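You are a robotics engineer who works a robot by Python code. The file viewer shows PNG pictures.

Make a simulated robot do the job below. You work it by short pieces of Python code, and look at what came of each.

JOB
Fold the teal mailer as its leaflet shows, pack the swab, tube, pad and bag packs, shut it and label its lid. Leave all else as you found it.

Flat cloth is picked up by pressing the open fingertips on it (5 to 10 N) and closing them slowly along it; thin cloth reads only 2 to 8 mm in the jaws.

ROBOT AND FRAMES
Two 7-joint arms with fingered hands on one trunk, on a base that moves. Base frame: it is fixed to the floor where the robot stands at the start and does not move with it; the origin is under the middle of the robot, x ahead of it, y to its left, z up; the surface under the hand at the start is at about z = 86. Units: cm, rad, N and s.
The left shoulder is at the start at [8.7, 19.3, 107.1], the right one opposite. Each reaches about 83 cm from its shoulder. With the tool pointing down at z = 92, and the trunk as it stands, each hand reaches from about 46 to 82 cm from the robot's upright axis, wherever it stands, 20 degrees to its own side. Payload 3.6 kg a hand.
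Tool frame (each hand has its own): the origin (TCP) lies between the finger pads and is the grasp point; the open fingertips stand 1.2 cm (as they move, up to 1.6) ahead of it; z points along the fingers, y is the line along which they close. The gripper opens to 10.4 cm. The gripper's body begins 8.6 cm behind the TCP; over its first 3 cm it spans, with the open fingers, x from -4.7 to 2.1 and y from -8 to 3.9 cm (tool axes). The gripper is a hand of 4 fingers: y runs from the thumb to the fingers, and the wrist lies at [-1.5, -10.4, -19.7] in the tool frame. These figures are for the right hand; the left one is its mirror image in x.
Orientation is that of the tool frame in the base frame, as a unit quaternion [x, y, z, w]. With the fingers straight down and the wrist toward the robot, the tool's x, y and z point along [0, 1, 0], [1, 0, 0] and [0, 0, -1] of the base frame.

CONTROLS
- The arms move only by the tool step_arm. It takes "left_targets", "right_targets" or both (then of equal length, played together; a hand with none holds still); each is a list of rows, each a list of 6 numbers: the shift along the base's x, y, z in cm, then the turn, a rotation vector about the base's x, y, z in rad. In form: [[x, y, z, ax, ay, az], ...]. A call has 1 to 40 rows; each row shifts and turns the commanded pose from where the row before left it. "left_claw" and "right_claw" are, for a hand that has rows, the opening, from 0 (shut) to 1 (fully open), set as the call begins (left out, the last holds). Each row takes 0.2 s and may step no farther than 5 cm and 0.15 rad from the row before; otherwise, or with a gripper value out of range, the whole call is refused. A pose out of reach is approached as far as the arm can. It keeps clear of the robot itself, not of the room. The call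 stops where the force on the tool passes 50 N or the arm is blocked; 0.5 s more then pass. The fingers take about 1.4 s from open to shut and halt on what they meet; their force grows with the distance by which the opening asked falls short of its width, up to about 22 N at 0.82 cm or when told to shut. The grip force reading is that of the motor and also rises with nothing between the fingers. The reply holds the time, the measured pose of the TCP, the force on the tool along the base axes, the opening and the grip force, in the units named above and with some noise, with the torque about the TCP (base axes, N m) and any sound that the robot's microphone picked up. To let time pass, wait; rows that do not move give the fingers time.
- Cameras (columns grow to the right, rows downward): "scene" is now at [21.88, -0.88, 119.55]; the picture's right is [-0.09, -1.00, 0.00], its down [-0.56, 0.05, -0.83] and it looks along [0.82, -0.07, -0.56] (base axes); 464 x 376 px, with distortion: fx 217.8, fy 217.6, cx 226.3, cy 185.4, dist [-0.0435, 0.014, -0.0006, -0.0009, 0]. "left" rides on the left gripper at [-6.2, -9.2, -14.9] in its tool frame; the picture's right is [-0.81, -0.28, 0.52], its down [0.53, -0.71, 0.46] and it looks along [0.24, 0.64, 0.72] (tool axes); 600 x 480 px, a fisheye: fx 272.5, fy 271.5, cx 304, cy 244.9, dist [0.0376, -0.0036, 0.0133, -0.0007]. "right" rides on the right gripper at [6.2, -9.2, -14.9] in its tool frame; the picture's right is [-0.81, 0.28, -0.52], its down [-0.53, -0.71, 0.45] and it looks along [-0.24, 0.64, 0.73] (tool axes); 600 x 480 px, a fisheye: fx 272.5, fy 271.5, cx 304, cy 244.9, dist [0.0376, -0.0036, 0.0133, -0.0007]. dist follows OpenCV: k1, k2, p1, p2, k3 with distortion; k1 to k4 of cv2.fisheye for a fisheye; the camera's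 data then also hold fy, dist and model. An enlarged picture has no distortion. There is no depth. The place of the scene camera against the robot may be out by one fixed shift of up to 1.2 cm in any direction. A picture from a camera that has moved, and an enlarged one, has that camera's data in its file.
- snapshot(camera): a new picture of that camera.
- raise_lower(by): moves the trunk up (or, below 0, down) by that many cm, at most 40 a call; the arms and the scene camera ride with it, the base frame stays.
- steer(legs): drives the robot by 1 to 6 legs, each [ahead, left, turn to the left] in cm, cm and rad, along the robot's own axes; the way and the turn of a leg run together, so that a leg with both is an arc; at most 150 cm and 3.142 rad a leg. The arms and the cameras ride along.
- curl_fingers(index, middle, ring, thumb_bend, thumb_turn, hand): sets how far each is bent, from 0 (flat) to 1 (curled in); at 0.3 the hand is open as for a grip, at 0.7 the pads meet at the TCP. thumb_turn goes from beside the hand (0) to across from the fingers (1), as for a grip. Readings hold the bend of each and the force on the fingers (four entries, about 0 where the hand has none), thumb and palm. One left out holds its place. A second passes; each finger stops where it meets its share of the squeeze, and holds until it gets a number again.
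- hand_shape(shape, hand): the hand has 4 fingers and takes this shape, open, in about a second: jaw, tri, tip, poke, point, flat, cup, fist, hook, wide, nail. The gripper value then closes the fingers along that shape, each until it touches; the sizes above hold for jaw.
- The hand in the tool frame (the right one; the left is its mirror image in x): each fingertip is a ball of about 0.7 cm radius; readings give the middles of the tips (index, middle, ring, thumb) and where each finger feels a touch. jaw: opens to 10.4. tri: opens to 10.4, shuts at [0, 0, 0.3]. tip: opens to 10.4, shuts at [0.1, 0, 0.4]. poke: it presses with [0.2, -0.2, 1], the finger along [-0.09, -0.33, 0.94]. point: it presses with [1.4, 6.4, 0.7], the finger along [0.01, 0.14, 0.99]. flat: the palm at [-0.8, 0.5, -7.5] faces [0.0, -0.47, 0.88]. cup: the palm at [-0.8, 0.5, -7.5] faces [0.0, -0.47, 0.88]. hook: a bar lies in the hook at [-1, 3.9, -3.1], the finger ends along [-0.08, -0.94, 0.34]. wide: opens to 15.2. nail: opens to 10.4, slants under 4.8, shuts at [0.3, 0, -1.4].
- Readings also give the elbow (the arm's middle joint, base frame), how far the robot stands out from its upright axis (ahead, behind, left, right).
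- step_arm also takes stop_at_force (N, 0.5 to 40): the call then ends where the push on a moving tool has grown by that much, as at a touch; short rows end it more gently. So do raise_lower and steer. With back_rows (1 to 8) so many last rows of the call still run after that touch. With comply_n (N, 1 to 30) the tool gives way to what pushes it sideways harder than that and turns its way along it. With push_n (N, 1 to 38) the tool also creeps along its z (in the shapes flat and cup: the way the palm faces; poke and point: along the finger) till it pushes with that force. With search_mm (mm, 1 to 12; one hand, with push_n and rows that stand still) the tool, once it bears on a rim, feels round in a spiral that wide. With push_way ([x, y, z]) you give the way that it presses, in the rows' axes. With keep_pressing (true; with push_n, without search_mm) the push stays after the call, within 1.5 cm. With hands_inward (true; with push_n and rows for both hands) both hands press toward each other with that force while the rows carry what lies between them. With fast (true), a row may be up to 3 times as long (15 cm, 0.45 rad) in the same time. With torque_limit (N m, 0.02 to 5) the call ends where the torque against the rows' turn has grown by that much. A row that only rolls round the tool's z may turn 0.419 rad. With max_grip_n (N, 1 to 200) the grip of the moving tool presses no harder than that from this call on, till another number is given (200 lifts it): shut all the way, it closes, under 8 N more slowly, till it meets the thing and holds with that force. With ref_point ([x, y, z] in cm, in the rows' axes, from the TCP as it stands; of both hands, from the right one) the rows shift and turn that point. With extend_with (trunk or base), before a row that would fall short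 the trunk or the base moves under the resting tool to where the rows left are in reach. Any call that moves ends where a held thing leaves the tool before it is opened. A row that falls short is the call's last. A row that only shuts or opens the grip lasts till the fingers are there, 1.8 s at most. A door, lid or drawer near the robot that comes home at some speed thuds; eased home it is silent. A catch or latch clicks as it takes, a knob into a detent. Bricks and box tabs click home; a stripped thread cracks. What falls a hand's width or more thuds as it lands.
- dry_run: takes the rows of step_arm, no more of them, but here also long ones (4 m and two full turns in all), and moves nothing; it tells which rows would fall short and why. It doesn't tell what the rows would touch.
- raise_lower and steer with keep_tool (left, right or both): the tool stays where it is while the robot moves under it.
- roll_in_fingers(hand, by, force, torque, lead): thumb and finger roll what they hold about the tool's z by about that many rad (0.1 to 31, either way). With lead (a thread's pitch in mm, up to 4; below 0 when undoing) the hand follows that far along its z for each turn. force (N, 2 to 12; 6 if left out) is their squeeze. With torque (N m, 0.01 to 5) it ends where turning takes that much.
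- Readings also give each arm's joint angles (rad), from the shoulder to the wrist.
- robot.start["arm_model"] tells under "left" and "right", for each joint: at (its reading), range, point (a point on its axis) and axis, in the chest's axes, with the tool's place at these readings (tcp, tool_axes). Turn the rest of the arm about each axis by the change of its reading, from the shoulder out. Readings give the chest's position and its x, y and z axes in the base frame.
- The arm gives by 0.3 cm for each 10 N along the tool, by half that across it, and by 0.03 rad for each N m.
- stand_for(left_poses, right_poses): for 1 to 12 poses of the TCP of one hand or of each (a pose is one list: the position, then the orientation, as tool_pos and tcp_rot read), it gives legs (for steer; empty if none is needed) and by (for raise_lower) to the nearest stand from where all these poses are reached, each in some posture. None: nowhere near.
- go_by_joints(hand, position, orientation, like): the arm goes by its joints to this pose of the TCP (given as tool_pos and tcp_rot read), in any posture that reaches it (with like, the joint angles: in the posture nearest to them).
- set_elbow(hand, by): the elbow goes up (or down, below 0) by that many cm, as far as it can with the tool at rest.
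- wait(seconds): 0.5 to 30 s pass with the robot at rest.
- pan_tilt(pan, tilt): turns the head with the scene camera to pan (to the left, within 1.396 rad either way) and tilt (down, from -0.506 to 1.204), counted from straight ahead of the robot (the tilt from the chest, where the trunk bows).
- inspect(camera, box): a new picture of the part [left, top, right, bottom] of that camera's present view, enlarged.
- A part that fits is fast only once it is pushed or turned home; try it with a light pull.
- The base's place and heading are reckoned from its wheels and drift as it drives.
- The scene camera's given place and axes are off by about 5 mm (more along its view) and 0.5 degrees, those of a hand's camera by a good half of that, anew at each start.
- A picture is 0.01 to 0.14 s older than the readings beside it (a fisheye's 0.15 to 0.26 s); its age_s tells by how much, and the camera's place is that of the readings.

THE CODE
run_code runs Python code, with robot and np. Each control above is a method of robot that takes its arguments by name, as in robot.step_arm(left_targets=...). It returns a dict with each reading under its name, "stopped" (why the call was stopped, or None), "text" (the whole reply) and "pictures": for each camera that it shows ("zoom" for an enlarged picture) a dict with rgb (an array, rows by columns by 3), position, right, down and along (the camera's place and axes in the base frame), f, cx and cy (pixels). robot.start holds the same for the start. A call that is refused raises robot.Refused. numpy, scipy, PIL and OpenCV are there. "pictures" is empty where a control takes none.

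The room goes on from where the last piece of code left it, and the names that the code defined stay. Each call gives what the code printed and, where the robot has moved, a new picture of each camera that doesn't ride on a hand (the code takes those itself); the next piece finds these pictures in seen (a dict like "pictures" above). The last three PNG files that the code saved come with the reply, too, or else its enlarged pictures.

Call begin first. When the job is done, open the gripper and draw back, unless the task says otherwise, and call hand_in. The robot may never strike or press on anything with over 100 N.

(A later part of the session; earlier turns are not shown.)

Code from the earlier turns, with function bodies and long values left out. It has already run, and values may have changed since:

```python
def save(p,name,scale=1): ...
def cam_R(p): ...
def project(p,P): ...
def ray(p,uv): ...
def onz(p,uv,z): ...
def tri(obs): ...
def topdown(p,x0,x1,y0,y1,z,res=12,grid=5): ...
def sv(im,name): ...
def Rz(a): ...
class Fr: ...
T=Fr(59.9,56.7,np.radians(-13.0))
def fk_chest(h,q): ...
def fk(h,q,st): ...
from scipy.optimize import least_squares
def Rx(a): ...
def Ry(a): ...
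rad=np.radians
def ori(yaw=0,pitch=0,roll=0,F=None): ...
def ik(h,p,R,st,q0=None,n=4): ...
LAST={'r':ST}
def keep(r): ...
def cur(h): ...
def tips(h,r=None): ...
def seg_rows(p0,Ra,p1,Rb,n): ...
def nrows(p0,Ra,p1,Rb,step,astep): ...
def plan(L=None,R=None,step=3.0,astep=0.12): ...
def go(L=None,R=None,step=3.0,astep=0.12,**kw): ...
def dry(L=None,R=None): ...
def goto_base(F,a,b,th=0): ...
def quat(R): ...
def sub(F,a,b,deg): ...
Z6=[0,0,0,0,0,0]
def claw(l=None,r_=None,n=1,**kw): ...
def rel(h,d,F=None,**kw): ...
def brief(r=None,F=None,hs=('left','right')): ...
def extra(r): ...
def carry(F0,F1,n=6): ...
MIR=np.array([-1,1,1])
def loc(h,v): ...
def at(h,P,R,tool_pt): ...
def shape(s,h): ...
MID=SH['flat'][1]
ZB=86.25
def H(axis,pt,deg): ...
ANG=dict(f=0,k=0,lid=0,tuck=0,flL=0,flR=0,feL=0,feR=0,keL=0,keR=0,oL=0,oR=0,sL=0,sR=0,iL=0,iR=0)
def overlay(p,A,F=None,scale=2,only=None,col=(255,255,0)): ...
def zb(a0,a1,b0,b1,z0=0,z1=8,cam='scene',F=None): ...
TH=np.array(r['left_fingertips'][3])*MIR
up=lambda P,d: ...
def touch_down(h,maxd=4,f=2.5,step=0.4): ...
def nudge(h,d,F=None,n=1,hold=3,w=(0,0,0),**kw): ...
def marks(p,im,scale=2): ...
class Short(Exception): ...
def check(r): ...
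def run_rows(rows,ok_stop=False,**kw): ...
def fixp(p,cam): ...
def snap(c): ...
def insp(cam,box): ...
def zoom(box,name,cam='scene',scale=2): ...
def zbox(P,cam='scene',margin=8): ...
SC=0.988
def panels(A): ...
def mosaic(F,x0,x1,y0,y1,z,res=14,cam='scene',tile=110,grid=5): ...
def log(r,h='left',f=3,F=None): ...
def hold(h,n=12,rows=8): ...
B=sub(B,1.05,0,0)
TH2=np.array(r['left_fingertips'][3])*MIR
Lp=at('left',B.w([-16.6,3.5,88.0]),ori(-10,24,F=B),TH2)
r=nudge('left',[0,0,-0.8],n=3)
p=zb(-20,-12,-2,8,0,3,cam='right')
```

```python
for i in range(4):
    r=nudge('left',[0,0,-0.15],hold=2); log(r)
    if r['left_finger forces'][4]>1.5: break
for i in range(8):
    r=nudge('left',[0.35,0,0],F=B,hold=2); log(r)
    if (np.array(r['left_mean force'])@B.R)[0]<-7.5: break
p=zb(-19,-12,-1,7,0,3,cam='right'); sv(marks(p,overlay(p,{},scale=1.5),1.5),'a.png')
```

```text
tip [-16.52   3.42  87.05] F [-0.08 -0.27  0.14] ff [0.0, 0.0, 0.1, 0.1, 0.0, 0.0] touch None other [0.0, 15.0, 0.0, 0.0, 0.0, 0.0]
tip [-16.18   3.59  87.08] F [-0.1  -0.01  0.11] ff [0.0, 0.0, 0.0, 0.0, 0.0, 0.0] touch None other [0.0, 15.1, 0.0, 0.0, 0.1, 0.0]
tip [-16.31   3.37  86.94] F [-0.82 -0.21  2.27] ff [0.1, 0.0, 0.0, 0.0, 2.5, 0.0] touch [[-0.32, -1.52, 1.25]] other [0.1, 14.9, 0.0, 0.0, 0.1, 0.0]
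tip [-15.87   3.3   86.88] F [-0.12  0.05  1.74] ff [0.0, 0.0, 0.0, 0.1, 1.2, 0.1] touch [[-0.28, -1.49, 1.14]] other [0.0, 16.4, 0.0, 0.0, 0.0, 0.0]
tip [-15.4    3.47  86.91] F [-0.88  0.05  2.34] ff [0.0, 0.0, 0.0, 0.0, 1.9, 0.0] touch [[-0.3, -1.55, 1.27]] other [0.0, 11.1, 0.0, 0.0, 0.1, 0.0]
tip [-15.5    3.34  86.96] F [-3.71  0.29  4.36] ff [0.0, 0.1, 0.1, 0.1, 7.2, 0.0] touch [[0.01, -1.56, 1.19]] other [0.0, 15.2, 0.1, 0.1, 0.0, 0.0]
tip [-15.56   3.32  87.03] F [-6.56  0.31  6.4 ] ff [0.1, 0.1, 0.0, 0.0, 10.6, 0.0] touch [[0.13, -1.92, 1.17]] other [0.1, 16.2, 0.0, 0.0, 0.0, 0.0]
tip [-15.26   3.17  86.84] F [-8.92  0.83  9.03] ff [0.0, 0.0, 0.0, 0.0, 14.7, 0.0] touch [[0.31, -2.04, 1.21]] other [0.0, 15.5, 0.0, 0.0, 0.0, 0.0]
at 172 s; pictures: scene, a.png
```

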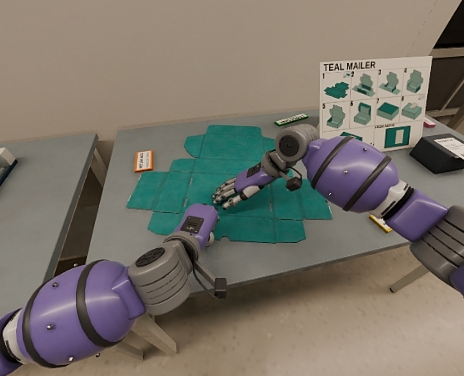

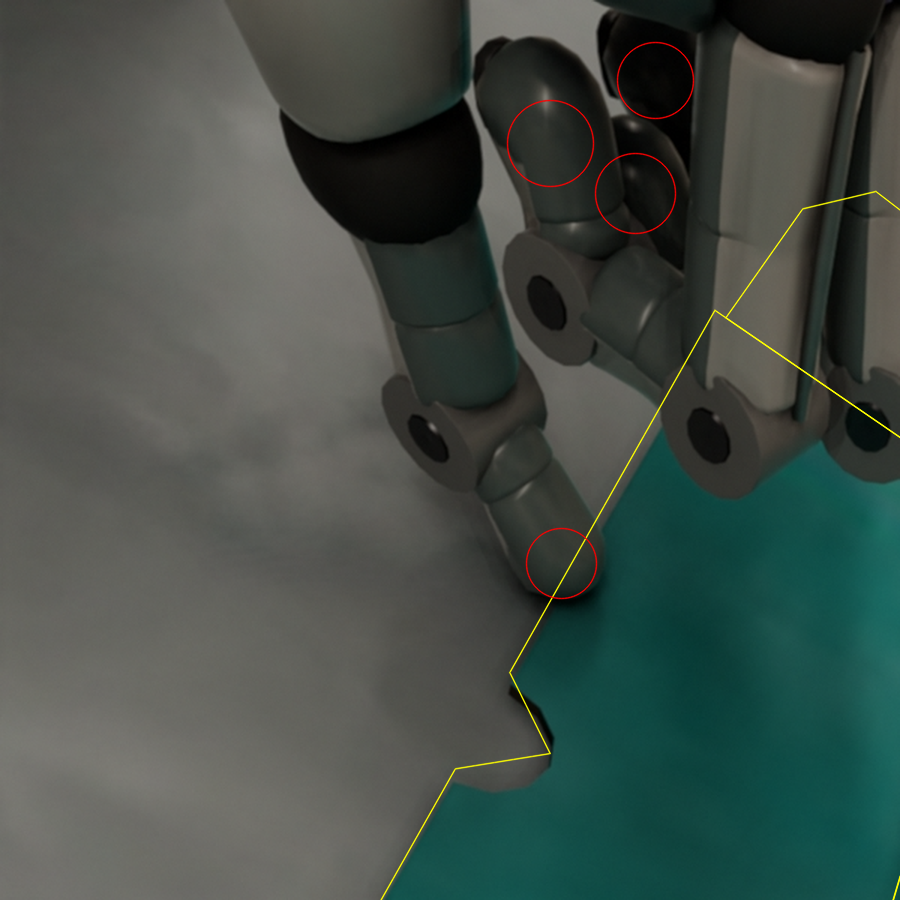

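```python
def rows_B(h,ds,hold=2,**kw):
    rows=[[float(x) for x in B.R@np.array(d[:3],float)]+([float(x) for x in B.R@np.array(d[3:],float)] if len(d)>3 else [0,0,0]) for d in ds]+[Z6]*hold
    r=keep(robot.step_arm(**{h+'_targets':rows},**kw))
    if r['stopped']: print('STOPPED',r['stopped'][:150])
    check(r); return r
r=rows_B('left',[(0.1,0,0.45),(0.1,0,0.5),(0.15,0,0.5),(0.2,0,0.5)]); log(r)
if r['left_finger forces'][4]>0.5:
    r=rows_B('left',[(0.25,0,0.5),(0.3,0,0.5),(0.4,0,0.5),(0.5,0,0.5)]); log(r)
p=zb(-19,-8,-3,9,0,6,cam='right'); sv(marks(p,overlay(p,{},scale=1.5),1.5),'a.png')
```

```text
tip [-15.08   3.36  87.9 ] F [-6.56 -0.71 -1.3 ] ff [0.0, 0.1, 0.0, 0.0, 6.4, 0.1] touch [[0.29, -2.85, 1.29]] other [0.0, 15.8, 0.1, 0.1, 0.0, 0.0]
tip [-12.36   3.48  90.81] F [ 0.07  0.03 -0.1 ] ff [0.0, 0.1, 0.0, 0.0, 0.1, 0.0] touch None other [0.1, 16.0, 0.0, 0.1, 0.0, 0.0]
at 175 s; pictures: scene, a.png
```

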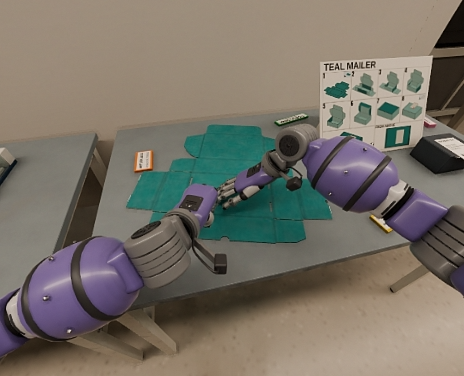

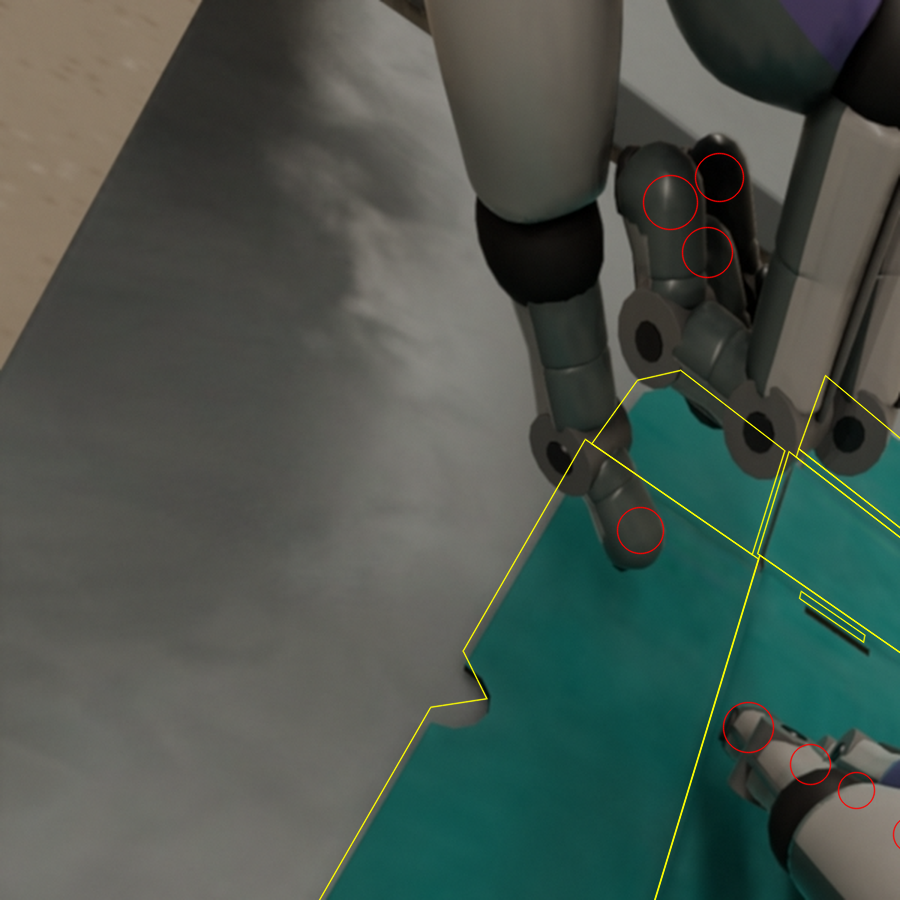

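```python
nudge('left',[-3,0,3],F=B,n=2,hold=0)
shape('nail','left'); claw(0.35); keep(robot.wait(seconds=1.5))
r=keep(robot.curl_fingers(hand='left',index=1.0)); r=keep(robot.wait(seconds=1)); print(r['left_fingertips'],r['left_bend'])
TH=np.array(r['left_fingertips'][3])*MIR
Lp=at('left',B.w([-16.5,3.5,87.6]),ori(-3,-5,F=B),TH)
go(L=[up(Lp,2),Lp])
hold('right',24)
for i in range(7):
    r=nudge('left',[0,0,-0.2],hold=2)
    if r['left_finger forces'][4]>1.5: break
log(r)
for i in range(10):
    r=nudge('left',[0.35,0,0.0 if i<3 else 0.06],F=B,hold=2); log(r)
    if (np.array(r['left_mean force'])@B.R)[0]<-13: break
p=zb(-19,-12,-1,7,0,3,cam='right'); sv(marks(p,overlay(p,{},scale=1.5),1.5),'a.png')
```

```text
>> right_still pressing with : 15
  >> right_touch : [None, [-1.09, 10.76, -1.53], None, None]
[[-0.49, -1.14, -4.9], [0.97, -0.37, -4.88], [2.48, -0.72, -5.54], [-0.09, -2.77, -1.52]] [0.95, 0.93, 0.95, 0.45, 1.0]
  >> right_still pressing with : 15
  >> right_touch : [None, [-1.11, 10.68, -1.55], None, None]
hold right [0.0, 23.3, 0.0, 0.0, 0.1, 0.1] [-2.3, -2.6, 23.8]
tip [-16.62   3.46  86.75] F [-0.58 -0.46  1.91] ff [0.1, 0.0, 0.1, 0.0, 1.6, 0.1] touch [[0.16, -2.01, -0.88]] other [0.0, 23.8, 0.1, 0.0, 0.0, 0.1]
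tip [-16.09   3.46  86.71] F [-0.13 -0.31  1.03] ff [0.0, 0.0, 0.0, 0.1, 3.0, 0.0] touch [[0.18, -2.08, -0.84]] other [0.0, 23.5, 0.1, 0.0, 0.1, 0.0]
tip [-15.84   3.44  86.81] F [-1.49  0.15  3.6 ] ff [0.1, 0.0, 0.1, 0.0, 3.6, 0.0] touch [[0.21, -2.07, -0.84]] other [0.0, 23.5, 0.0, 0.0, 0.0, 0.0]
tip [-15.54   3.48  86.78] F [-2.25  0.41  2.49] ff [0.0, 0.1, 0.0, 0.0, 5.3, 0.0] touch [[0.1, -2.11, -0.81]] other [0.0, 23.4, 0.0, 0.0, 0.1, 0.1]
tip [-15.46   3.58  86.85] F [-6.73  1.05  3.97] ff [0.1, 0.0, 0.1, 0.0, 8.8, 0.0] touch [[0.18, -2.22, -0.83]] other [0.1, 23.0, 0.1, 0.0, 0.1, 0.0]
tip [-15.43   3.52  87.  ] F [-10.21   1.64   4.75] ff [0.1, 0.0, 0.0, 0.1, 12.6, 0.0] touch [[0.06, -2.47, -0.71]] other [0.0, 23.4, 0.0, 0.0, 0.1, 0.0]
tip [-15.19   3.38  86.91] F [-12.47   1.13   5.87] ff [0.1, 0.0, 0.1, 0.0, 15.2, 0.1] touch [[-0.05, -2.48, -0.73]] other [0.0, 23.0, 0.0, 0.0, 0.0, 0.0]
tip [-14.69   3.66  86.99] F [-11.63   0.73   4.66] ff [0.0, 0.0, 0.0, 0.0, 13.5, 0.0] touch [[0.01, -2.49, -0.64]] other [0.0, 23.0, 0.0, 0.1, 0.1, 0.1]
tip [-14.82   3.44  86.82] F [-16.61   1.14   6.2 ] ff [0.0, 0.0, 0.0, 0.0, 18.9, 0.0] touch [[-0.13, -2.76, -0.53]] other [0.1, 22.6, 0.1, 0.0, 0.1, 0.0]
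at 196 s; pictures: scene, a.png
```

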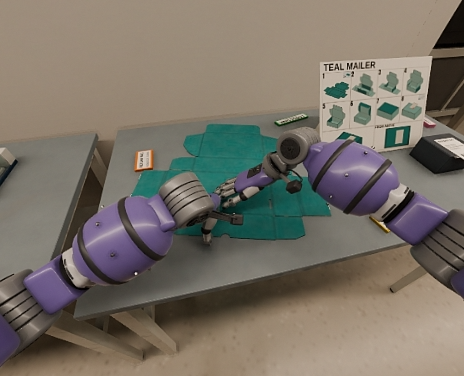

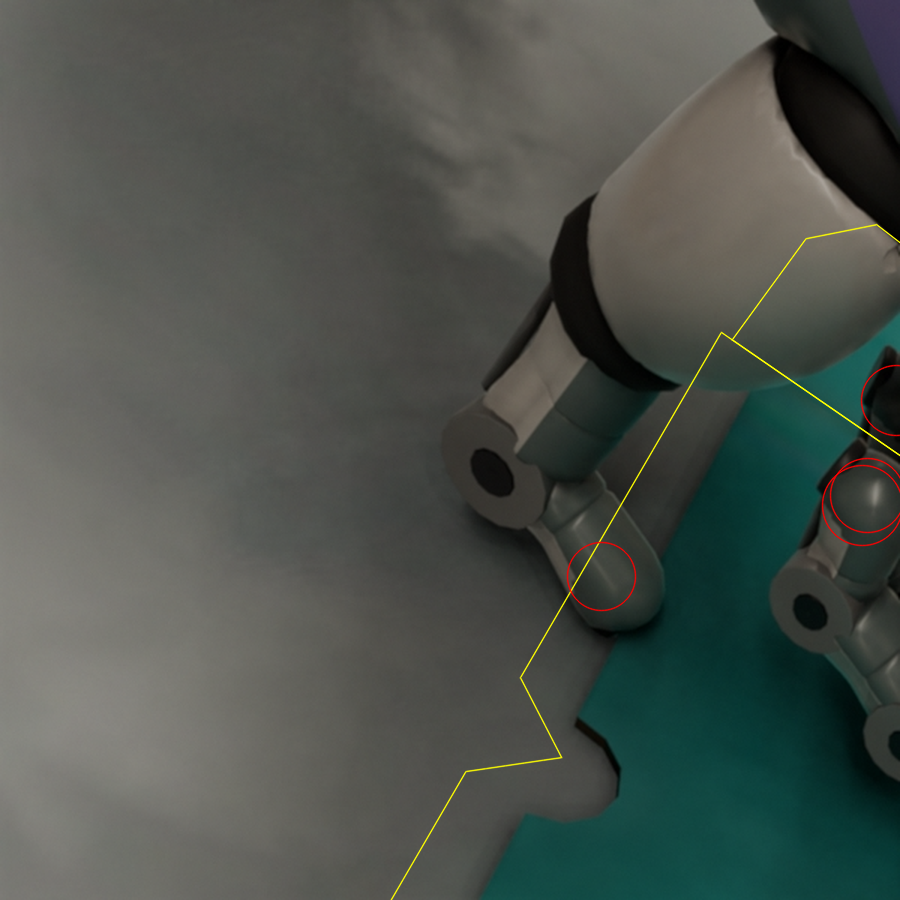

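```python
def arc(R,t0,t1,n):
    th=rad(np.linspace(t0,t1,n+1)); return [(R*(np.cos(th[i])-np.cos(th[i+1])),0,R*(np.sin(th[i+1])-np.sin(th[i]))) for i in range(n)]
r=rows_B('left',[(0,0,0.45)]+arc(6.8,0,20,4),hold=2); log(r)
if r['left_finger forces'][4]>0.5:
    r=rows_B('left',arc(6.8,20,35,3)); log(r)
if r['left_finger forces'][4]>0.5:
    r=rows_B('left',arc(6.8,35,50,3)); log(r)
p=zb(-19,-6,-3,9,0,7,cam='right'); sv(marks(p,overlay(p,{},scale=1.5),1.5),'a.png')
```

```text
tip [-14.36   3.43  89.18] F [-11.61   0.74   0.03] ff [0.1, 0.0, 0.1, 0.1, 11.5, 0.1] touch [[0.21, -2.82, -0.37]] other [0.0, 23.2, 0.1, 0.0, 0.0, 0.0]
tip [-13.29   3.3   91.22] F [-12.99   0.31   3.01] ff [0.0, 0.0, 0.1, 0.0, 12.1, 0.1] touch [[0.15, -2.75, -0.3]] other [0.0, 23.5, 0.1, 0.1, 0.0, 0.1]
tip [-11.89   3.6   92.65] F [-11.69   0.5    7.86] ff [0.0, 0.0, 0.0, 0.0, 13.6, 0.0] touch [[0.08, -2.52, -0.47]] other [0.0, 23.2, 0.1, 0.0, 0.0, 0.0]
at 200 s; pictures: scene, a.png
```

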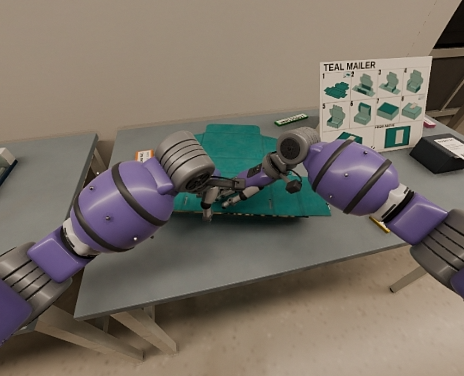

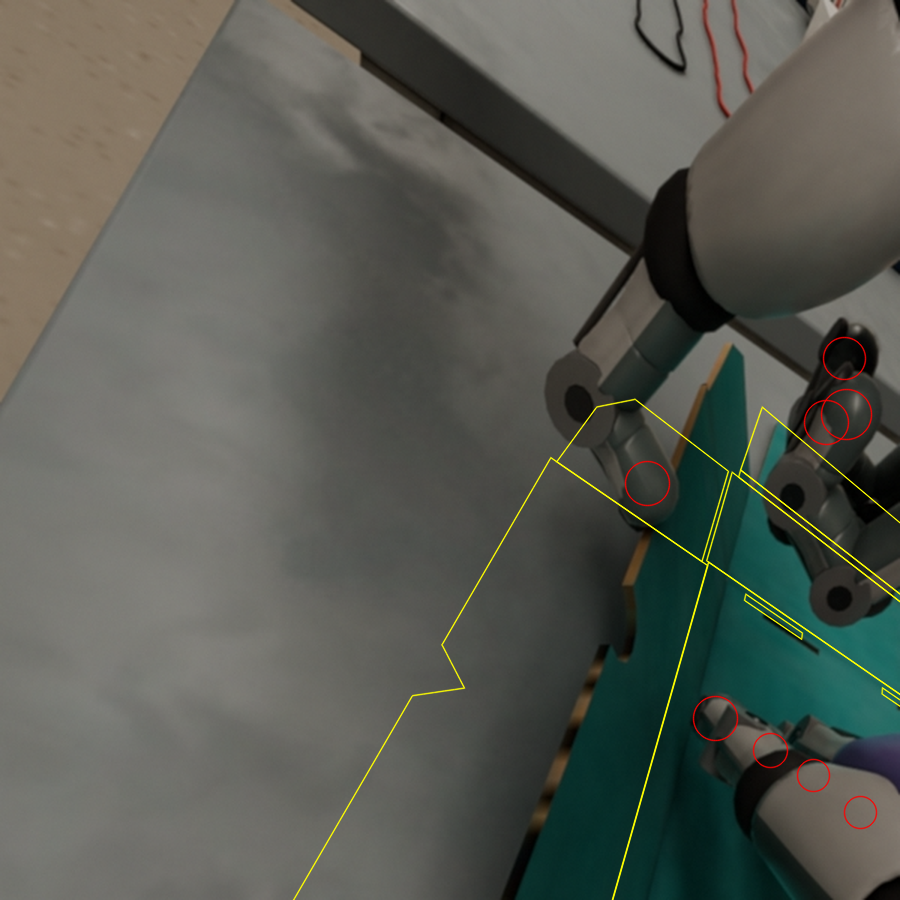

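```python
r=rows_B('left',[(-0.4,0,0.3)]*3+[(-1,0,0.3),(-2,0,0)]); log(r)
go(L=at('left',B.w([-18,22,95]),ori(-30,0,F=B),TH))
nudge('right',[0,0,1.5],n=3,hold=0)
go(R=at('right',B.w([0,-22,96]),ori(70,-15,F=B),MID))
B=sub(B,0.85,0,0)
p=zb(-16,16,-29,29,0,7); sv(overlay(p,dict(f=25)),'a.png')
p=zb(-16,0,-20,20,0,7,cam='left'); sv(overlay(p,dict(f=25),scale=1.5),'b.png')
```

```text
tip [-15.35   3.54  93.72] F [-0.53  0.14 -0.03] ff [0.0, 0.0, 0.1, 0.1, 0.1, 0.0] touch None other [0.0, 23.7, 0.1, 0.0, 0.1, 0.0]
  >> right_still pressing with : 24
  >> right_touch : [None, [-1.06, 10.7, -1.55], None, None]
at 207 s; pictures: scene, a.png, b.png
```

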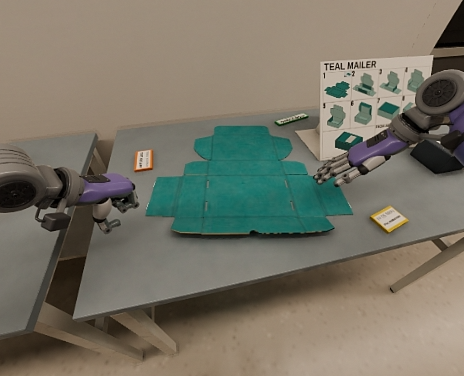

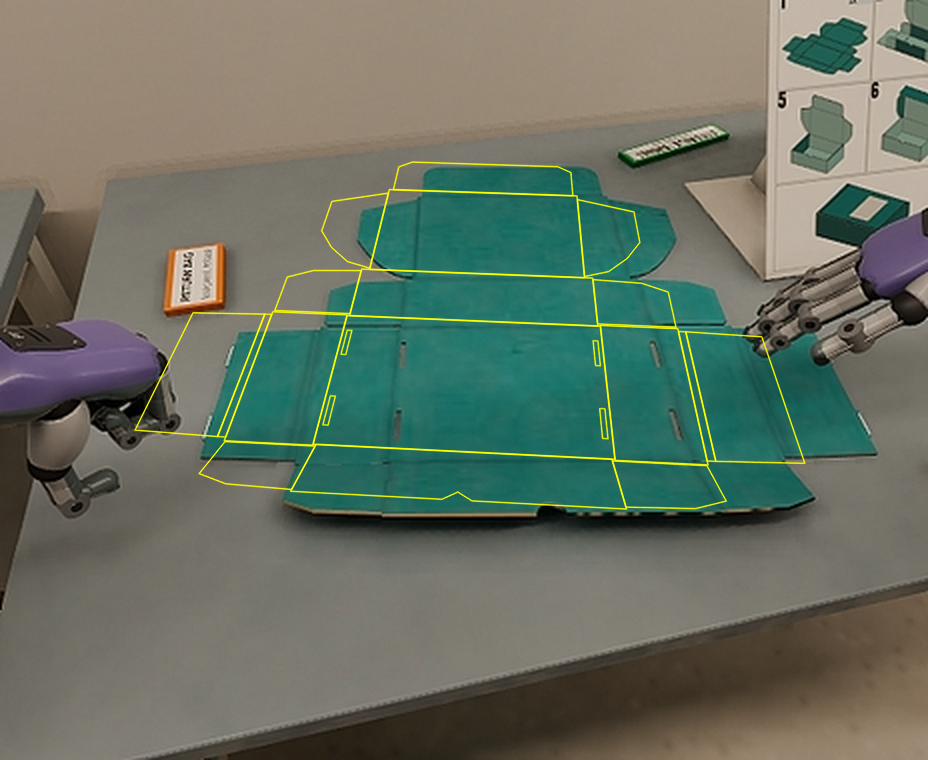

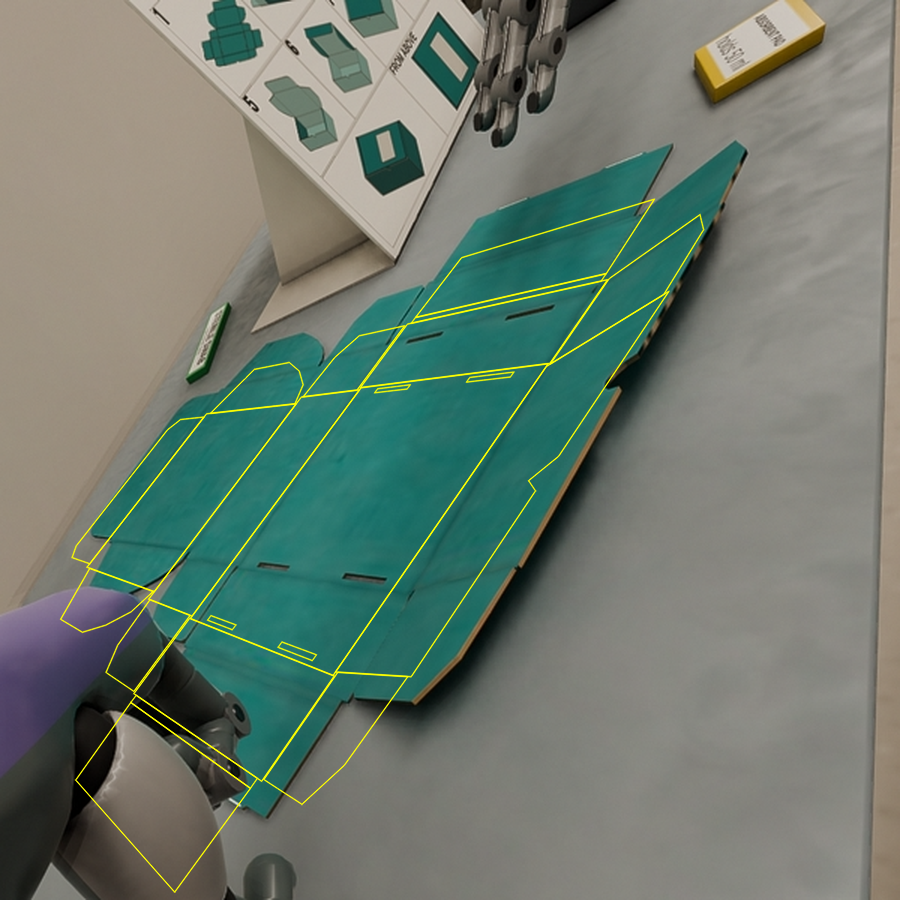

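```python
A=dict(f=25)
def fit(corr,free=(),pose=True,A0=None,F0=None):
    "corr: (pic,scale,panel,vertex or local point,(u,v))"
    global A,B
    A0={**ANG,**(A0 or A)}; F0=F0 or B
    def unpack(x):
        F=sub(F0,x[0],x[1],x[2]) if pose else F0
        return F,{**A0,**dict(zip(free,x[3:]))}
    def res(x):
        F,Ax=unpack(x); P=panels(Ax); out=[]
        for p,s,n,v,uv in corr:
            X=P[n][1][v] if isinstance(v,int) else (P[n][0]@np.array([v[0],v[1],0,1.]))[:3]*SC
            out+=list((project(p,F.w(X+[0,0,ZB]))+.5)*s-.5-np.array(uv))
        return np.r_[out,x[:3]*1e-3]
    s=least_squares(res,np.r_[0,0,0,[A0[k] for k in free]])
    B,A=unpack(s.x); print('shift',s.x[:3],{k:round(A[k],1) for k in free},'res',np.abs(s.fun).max().round(1)); print('B in T',T.l(B.o)[:2],np.degrees(B.th-T.th).round(1))
pl=p; ps=zb(-16,16,-29,29,0,7)
fit([(ps,2,'slotL1',(4.25,11.87),(403,353)),(ps,2,'slotL1',(-4.25,11.87),(398,424)),(ps,2,'slotL1',(4.25,-11.87),(656,353)),(ps,2,'slotL1',(-4.25,-11.87),(675,424)),
     (ps,2,'iR',1,(877,453)),(ps,2,'iL',1,(201,457)),(ps,2,'f',5,(383,515)),(pl,1.5,'f',5,(520,566)),(pl,1.5,'feL',2,(414,701))],free=['f'])
p=zb(-16,16,-29,29,0,7); sv(overlay(p,A),'a.png')
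```

```text
shift [-0.48 -5.85  3.96] {'f': np.float64(22.6)} res 1.1
B in T [ 22.79 -42.3 ] -11.9
at 207 s; pictures: a.png
```

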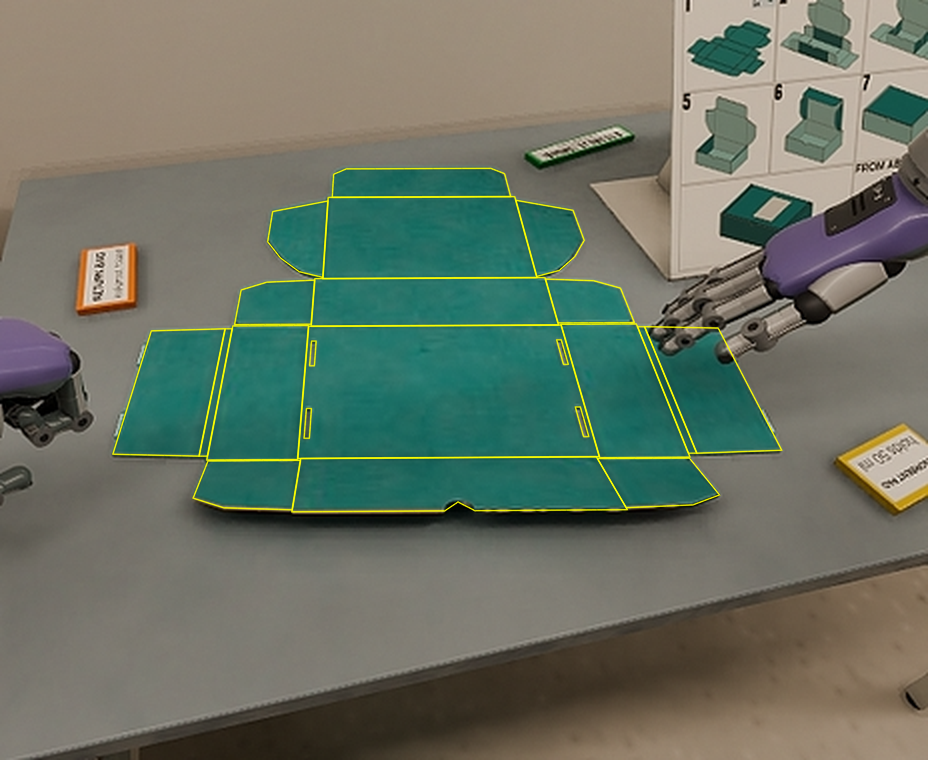

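```python
def release(h,up_=4):
    r=nudge(h,[0,0,2],n=4,hold=0)
    r=nudge(h,[0,0,up_-2],n=2,hold=2)
    while max(r[h+'_finger forces'])>0.6:
        r=nudge(h,[0,0,1],hold=2)
    return r
shape('flat','left')
go(L=(B.w([-8,30,100]),ori(-45,0,F=B)),R=(B.w([-14,-22,100]),ori(45,0,F=B)))
goto_base(B,-48,1)
r=keep(robot.raise_lower(by=-5)); print(r['chest position'],r['stands out']); keep(robot.pan_tilt(pan=0,tilt=0.8))
ST=LAST['r']
def test(h,poses):
    q=None
    for P in poses:
        q,e,mg=ik(h,P[0],P[1],LAST['r'],q0=q); print(h,B.l(P[0]),'ok %.2f'%mg if e<0.01 else 'FAIL %.3f'%e,q)
def lidpt(th,R=15,b=15): return B.w([7.9+R*np.cos(rad(th)),b,ZB+R*np.sin(rad(th))])
test('left',[at('left',lidpt(t)+[0,0,0.7],ori(y,p_,F=B),MID) for t,y,p_ in [(0,-60,10),(0,-75,10),(0,-90,10),(45,-80,10),(90,-90,10),(135,-95,10)]])
test('right',[at('right',B.w(P),ori(y,p_,F=B),MID) for P,y,p_ in [([-13,6,87],55,8),([-13,6,93],55,8),([-17,0,87],55,8),([-1,7,87],35,0)]])
```

```text
base at [-48.56   0.63] -0.15229555673634945 None
[33.93, 29.63, 117.47] [59.8, 26.0, 52.5, 56.8]
left [16.85 23.19 83.11] ok 0.80 [ 1.42  0.52 -0.56  0.85  1.48 -1.21 -1.15]
left [19.18 24.48 83.11] FAIL 0.146 [ 1.65  0.38 -0.57  0.35  1.48 -1.43 -1.6 ]
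left [21.76 25.12 83.11] FAIL 0.422 [ 1.7   0.37 -0.6   0.35  1.42 -1.62 -1.76]
left [15.63 24.77 93.72] ok 0.40 [ 1.74  0.5  -0.66  0.58  1.6  -1.6  -1.43]
left [ 6.76 25.12 98.11] ok 0.38 [ 1.64  0.82 -0.8   1.19  1.92 -1.62 -1.23]
left [-2.96 25.18 93.72] ok 0.54 [ 1.35  1.09 -0.76  1.64  2.04 -1.47 -1.24]
right [-19.81  -1.74  83.52] FAIL 0.246 [ 0.66  0.84 -0.91  2.49  0.42 -1.15  0.34]
right [-19.81  -1.74  89.52] FAIL 0.567 [ 0.98  0.94 -1.    2.49  0.57 -1.25  0.55]
right [-23.81  -7.74  83.52] FAIL 0.617 [ 0.58  1.32 -0.98  2.49  0.28 -0.79  0.55]
right [-10.36   1.84  84.98] ok 0.18 [ 1.14  0.55 -1.11  2.33  0.44 -1.52  0.76]
at 214 s; pictures: scene
```

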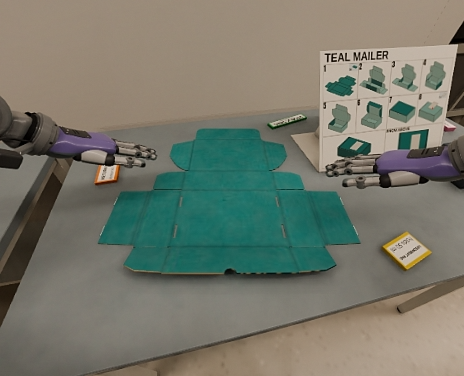

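```python
goto_base(B,-50.5,1)
test('left',[at('left',lidpt(t,14.5)+[0,0,0.7],ori(y,p_,F=B),MID) for t,y,p_ in [(0,-50,10),(0,-60,10),(20,-65,10),(45,-75,10),(90,-90,10),(135,-95,10)]])
test('right',[at('right',B.w(P),ori(y,p_,F=B),TH) for P,y,p_ in [([-17,0,87.5],45,8),([-13.5,5,87.5],45,8),([-13.5,5,94],45,8),([-17,0,94],45,8),([-17,0,94],55,0)]])
test('right',[at('right',B.w(P),ori(y,p_,F=B),MID) for P,y,p_ in [([-1,7,87],35,0),([-1,7,92],35,0),([-1,7,92],45,0)]])
```

```text
base at [-50.54   1.64] -0.09499977722326708 None
left [15.02 22.02 83.11] ok 0.93 [ 1.32  0.56 -0.57  1.07  1.36 -1.07 -0.84]
left [16.35 23.19 83.11] ok 0.67 [ 1.49  0.46 -0.57  0.71  1.47 -1.21 -1.21]
left [16.22 23.69 88.07] ok 0.67 [ 1.59  0.49 -0.6   0.7   1.51 -1.34 -1.23]
left [14.43 24.48 93.37] ok 0.49 [ 1.71  0.52 -0.69  0.68  1.63 -1.51 -1.31]
left [ 6.76 25.12 97.61] ok 0.37 [ 1.69  0.75 -0.84  1.07  1.9  -1.63 -1.28]
left [-2.61 25.18 93.37] ok 0.52 [ 1.42  1.02 -0.81  1.53  2.02 -1.49 -1.26]
right [-14.85   2.03  86.38] ok 0.05 [ 0.97  0.63 -1.    2.47  0.41 -1.36  0.55]
right [-11.35   7.03  86.38] ok 0.23 [ 1.14  0.48 -1.11  2.28  0.42 -1.36  0.61]
right [-11.35   7.03  92.88] ok 0.16 [ 1.44  0.5  -1.19  2.36  0.61 -1.44  0.8 ]
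right [-14.85   2.03  92.88] FAIL 0.130 [ 1.57  0.74 -1.34  2.49  0.63 -1.33  0.95]
right [-15.34   2.22  92.48] ok 0.06 [ 1.7   0.7  -1.38  2.45  0.91 -1.27  0.77]
right [-10.36   1.84  84.98] ok 0.24 [ 1.18  0.56 -1.09  2.28  0.49 -1.47  0.73]
right [-10.36   1.84  89.98] ok 0.18 [ 1.47  0.6  -1.23  2.33  0.67 -1.49  0.92]
right [-9.32  0.29 89.98] ok 0.22 [ 1.56  0.72 -1.28  2.29  0.83 -1.27  0.72]
at 215 s; pictures: scene
```

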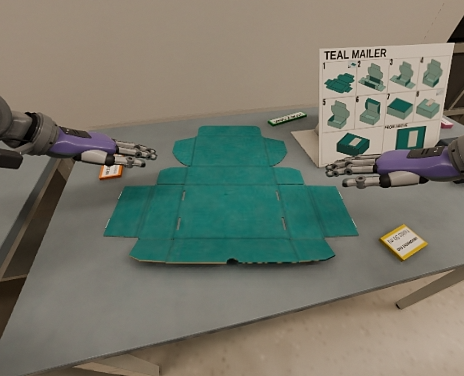

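```python
goto_base(B,-52.5,2)
def hook(h):
    shape('nail',h); claw(**{'l' if h=='left' else 'r_':0.35}); keep(robot.wait(seconds=1.5))
    keep(robot.curl_fingers(hand=h,index=1.0)); r=keep(robot.wait(seconds=1)); t=np.array(r[h+'_fingertips'][3]); print('hook',t,r[h+'_bend']); return loc(h,t)
TH=hook('right')
Rr_=ori(35,6,F=B); Rl_=ori(-50,10,F=B)
test('right',[at('right',B.w(P),Rr_,TH) for P in [[-17.5,3.5,92],[-17.5,3.5,87.4],[-13.7,6,87.4],[-13.7,6,94]]])
test('left',[at('left',B.w(P),Rl_,MID) for P in [[20,20.5,87.2],[23.5,15.3,87.2]]])
p=zb(-16,38,-29,29,0,3); sv(overlay(p,A),'a.png')
```

```text
base at [-52.52   2.16] -0.15229555673634945 None
hook [ 0.09 -2.62 -1.55] [0.94, 0.93, 0.95, 0.47, 1.0]
right [-15.18   5.01  90.73] ok 0.07 [ 1.33  0.5  -1.19  2.44  0.46 -1.61  0.93]
right [-15.18   5.01  86.13] ok 0.13 [ 1.3   0.56 -1.33  2.38  0.34 -1.46  0.97]
right [-11.38   7.51  86.13] ok 0.29 [ 1.39  0.48 -1.34  2.22  0.4  -1.39  0.96]
right [-11.38   7.51  92.73] ok 0.22 [ 1.65  0.48 -1.37  2.29  0.62 -1.46  1.09]
left [12.62 27.52 83.36] ok 0.88 [ 1.33  0.61 -0.52  1.    1.43 -1.13 -0.96]
left [16.12 22.32 83.36] ok 0.79 [ 1.45  0.46 -0.58  0.82  1.37 -1.08 -0.97]
at 223 s; pictures: scene, a.png
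```

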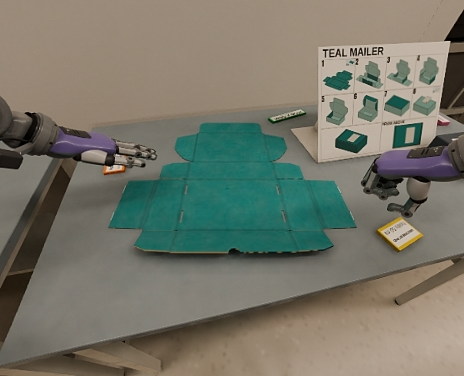

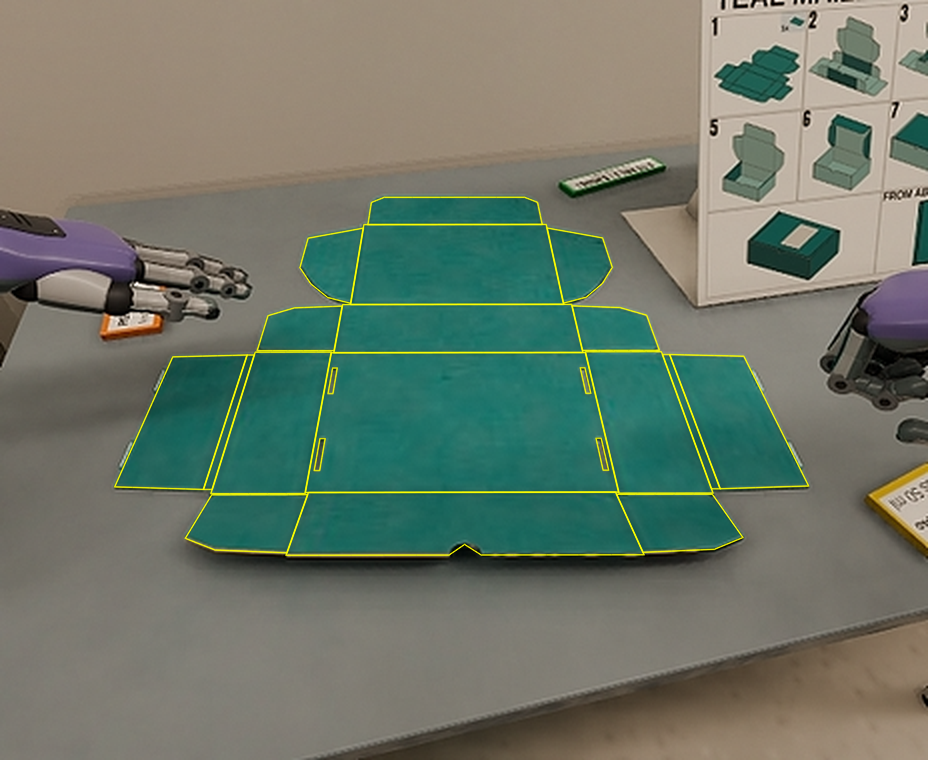

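```python
def hypo(F,a,b,deg,dz=0):
    r=dict(LAST['r']); x,y,hd=r['robot x, y, heading']; Fn=sub(F,a,b,deg); Fo=Fr(x,y,hd)
    r['chest position']=Fn.w(Fo.l(r['chest position']))+[0,0,dz]; r['chest axes']=(np.array(r['chest axes'])@Fo.R)@Fn.R.T; return r
def test(h,poses,st=None):
    q=None
    for P in poses:
        q,e,mg=ik(h,P[0],P[1],st or LAST['r'],q0=q); print(h,B.l(P[0]),'ok %.2f'%mg if e<0.01 else 'FAIL %.3f'%e,q)
st=hypo(B,-50,13,-25)
test('right',[at('right',B.w(P),ori(20,6,F=B),TH) for P in [[-17.5,4.5,92],[-17.5,4.5,87.4],[-13.7,6,87.4],[-13.7,6,94]]]+[at('right',B.w([-1,7,87]),ori(20,0,F=B),MID)],st)
test('left',[at('left',lidpt(t,R,b)+[0,0,0.7],ori(y,p_,F=B),MID) for t,R,b,y,p_ in [(0,17,21,-75,10),(0,17,15,-75,10),(45,16,15,-85,10),(90,15,15,-90,10),(135,15,15,-95,10)]],st)
```

```text
right [-14.87   5.36  90.73] ok 0.13 [ 1.37  0.38 -1.27  2.39  0.49 -1.57  0.87]
right [-14.87   5.36  86.13] ok 0.18 [ 1.34  0.43 -1.39  2.33  0.38 -1.42  0.9 ]
right [-11.07   6.86  86.13] ok 0.33 [ 1.41  0.34 -1.41  2.18  0.42 -1.37  0.9 ]
right [-11.07   6.86  92.73] ok 0.26 [ 1.67  0.33 -1.42  2.25  0.63 -1.43  1.03]
right [-11.38   4.44  84.98] ok 0.37 [ 1.56  0.39 -1.51  2.14  0.59 -1.31  0.95]
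left [21.18 30.48 83.11] ok 0.55 [ 1.37  0.83 -0.36  0.58  1.62 -1.39 -1.49]
left [21.18 24.48 83.11] ok 0.70 [ 1.3   0.79 -0.37  0.78  1.59 -1.31 -1.32]
left [17.2  24.98 94.43] ok 0.52 [ 1.37  0.99 -0.46  1.09  1.77 -1.49 -1.16]
left [ 6.76 25.12 98.11] ok 0.65 [ 0.93  1.29 -0.21  1.64  2.01 -1.36 -0.99]
left [-2.96 25.18 93.72] ok 0.51 [ 0.15  1.19  0.46  2.    1.95 -1.32 -0.98]
at 223 s; pictures: none, as the robot has not moved
```

```python
goto_base(B,-50,13,rad(-25)); keep(robot.pan_tilt(pan=0.25,tilt=0.8))
Rr_=ori(20,6,F=B); Rl_=ori(-75,10,F=B)
go(R=[at('right',B.w([-18.5,0,95]),ori(25,0,F=B),TH),at('right',B.w([-17.5,4.5,90]),Rr_,TH)],L=[at('left',B.w([22,23,96]),Rl_,MID),at('left',B.w([23.5,21,91]),Rl_,MID)])
brief(F=B)
p=zb(-18,38,-20,29,0,3); sv(marks(p,overlay(p,A)),'a.png')
```

```text
base at [-50.13  13.  ] -24.732184967848667 None
L tcp [19.65 30.38 87.16] F [-0.05 -0.36 -0.7 ] w 0.01 ff [0.1, 0.0, 0.0, 0.0, 0.1, 0.0] q [ 1.24  0.91 -0.28  0.87  1.63 -1.42 -1.29]
R tcp [-14.78   5.31  89.04] F [ 0.4  -0.15  0.3 ] w 3.27 ff [0.1, 0.0, 0.0, 0.0, 0.1, 0.1] q [ 1.16  0.35 -1.15  2.37  0.38 -1.59  0.7 ]
at 231 s; pictures: scene, a.png
```

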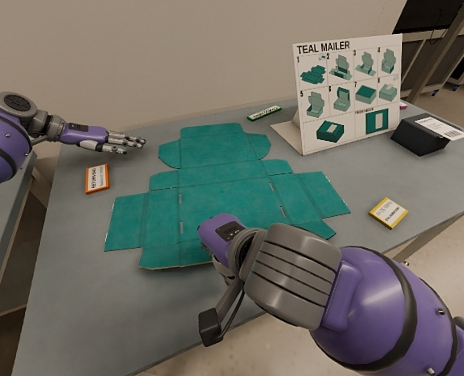

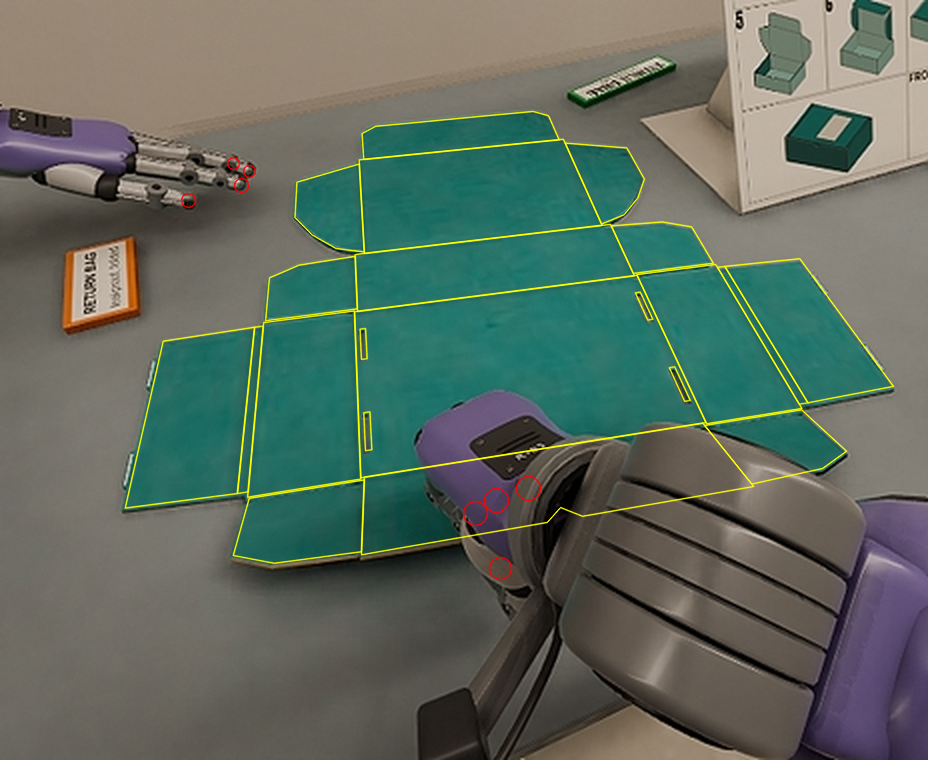

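```python
B=sub(B,-0.25,0,0)
go(R=at('right',B.w([-17.3,4.5,87.6]),Rr_,TH),step=1)
r=go(R=at('right',B.w([-14.2,5.6,87.6]),Rr_,TH),step=0.7); log(r,'right')
p=zb(-19,-10,0,10,0,5,cam='right'); sv(marks(p,overlay(p,A,scale=1.5),1.5),'b.png')
r=rows_B('right',[(0.1,0,0.7)]*8); log(r,'right')
p=zb(-18,38,-29,29,0,8); sv(marks(p,overlay(p,A)),'a.png')
p=zb(8,32,10,22,0,5,cam='left'); sv(marks(p,overlay(p,A,scale=1.5),1.5),'c.png')
```

```text
>> right_touch : [None, [-0.85, 0.04, -2.45], None, None]
tip [-14.43   5.49  87.4 ] F [-0.32 -0.26 -0.2 ] ff [0.0, 0.0, 0.0, 0.0, 0.1, 0.0] touch None other [0.1, 0.0, 0.0, 0.0, 0.1, 0.0]
tip [-13.69   5.69  93.12] F [ 0.09 -0.08 -0.6 ] ff [0.1, 0.1, 0.0, 0.1, 0.5, 0.0] touch [[0.0, -2.21, -2.07]] other [0.0, 0.0, 0.0, 0.1, 0.0, 0.0]
at 236 s; pictures: scene, b.png, a.png, c.png
```

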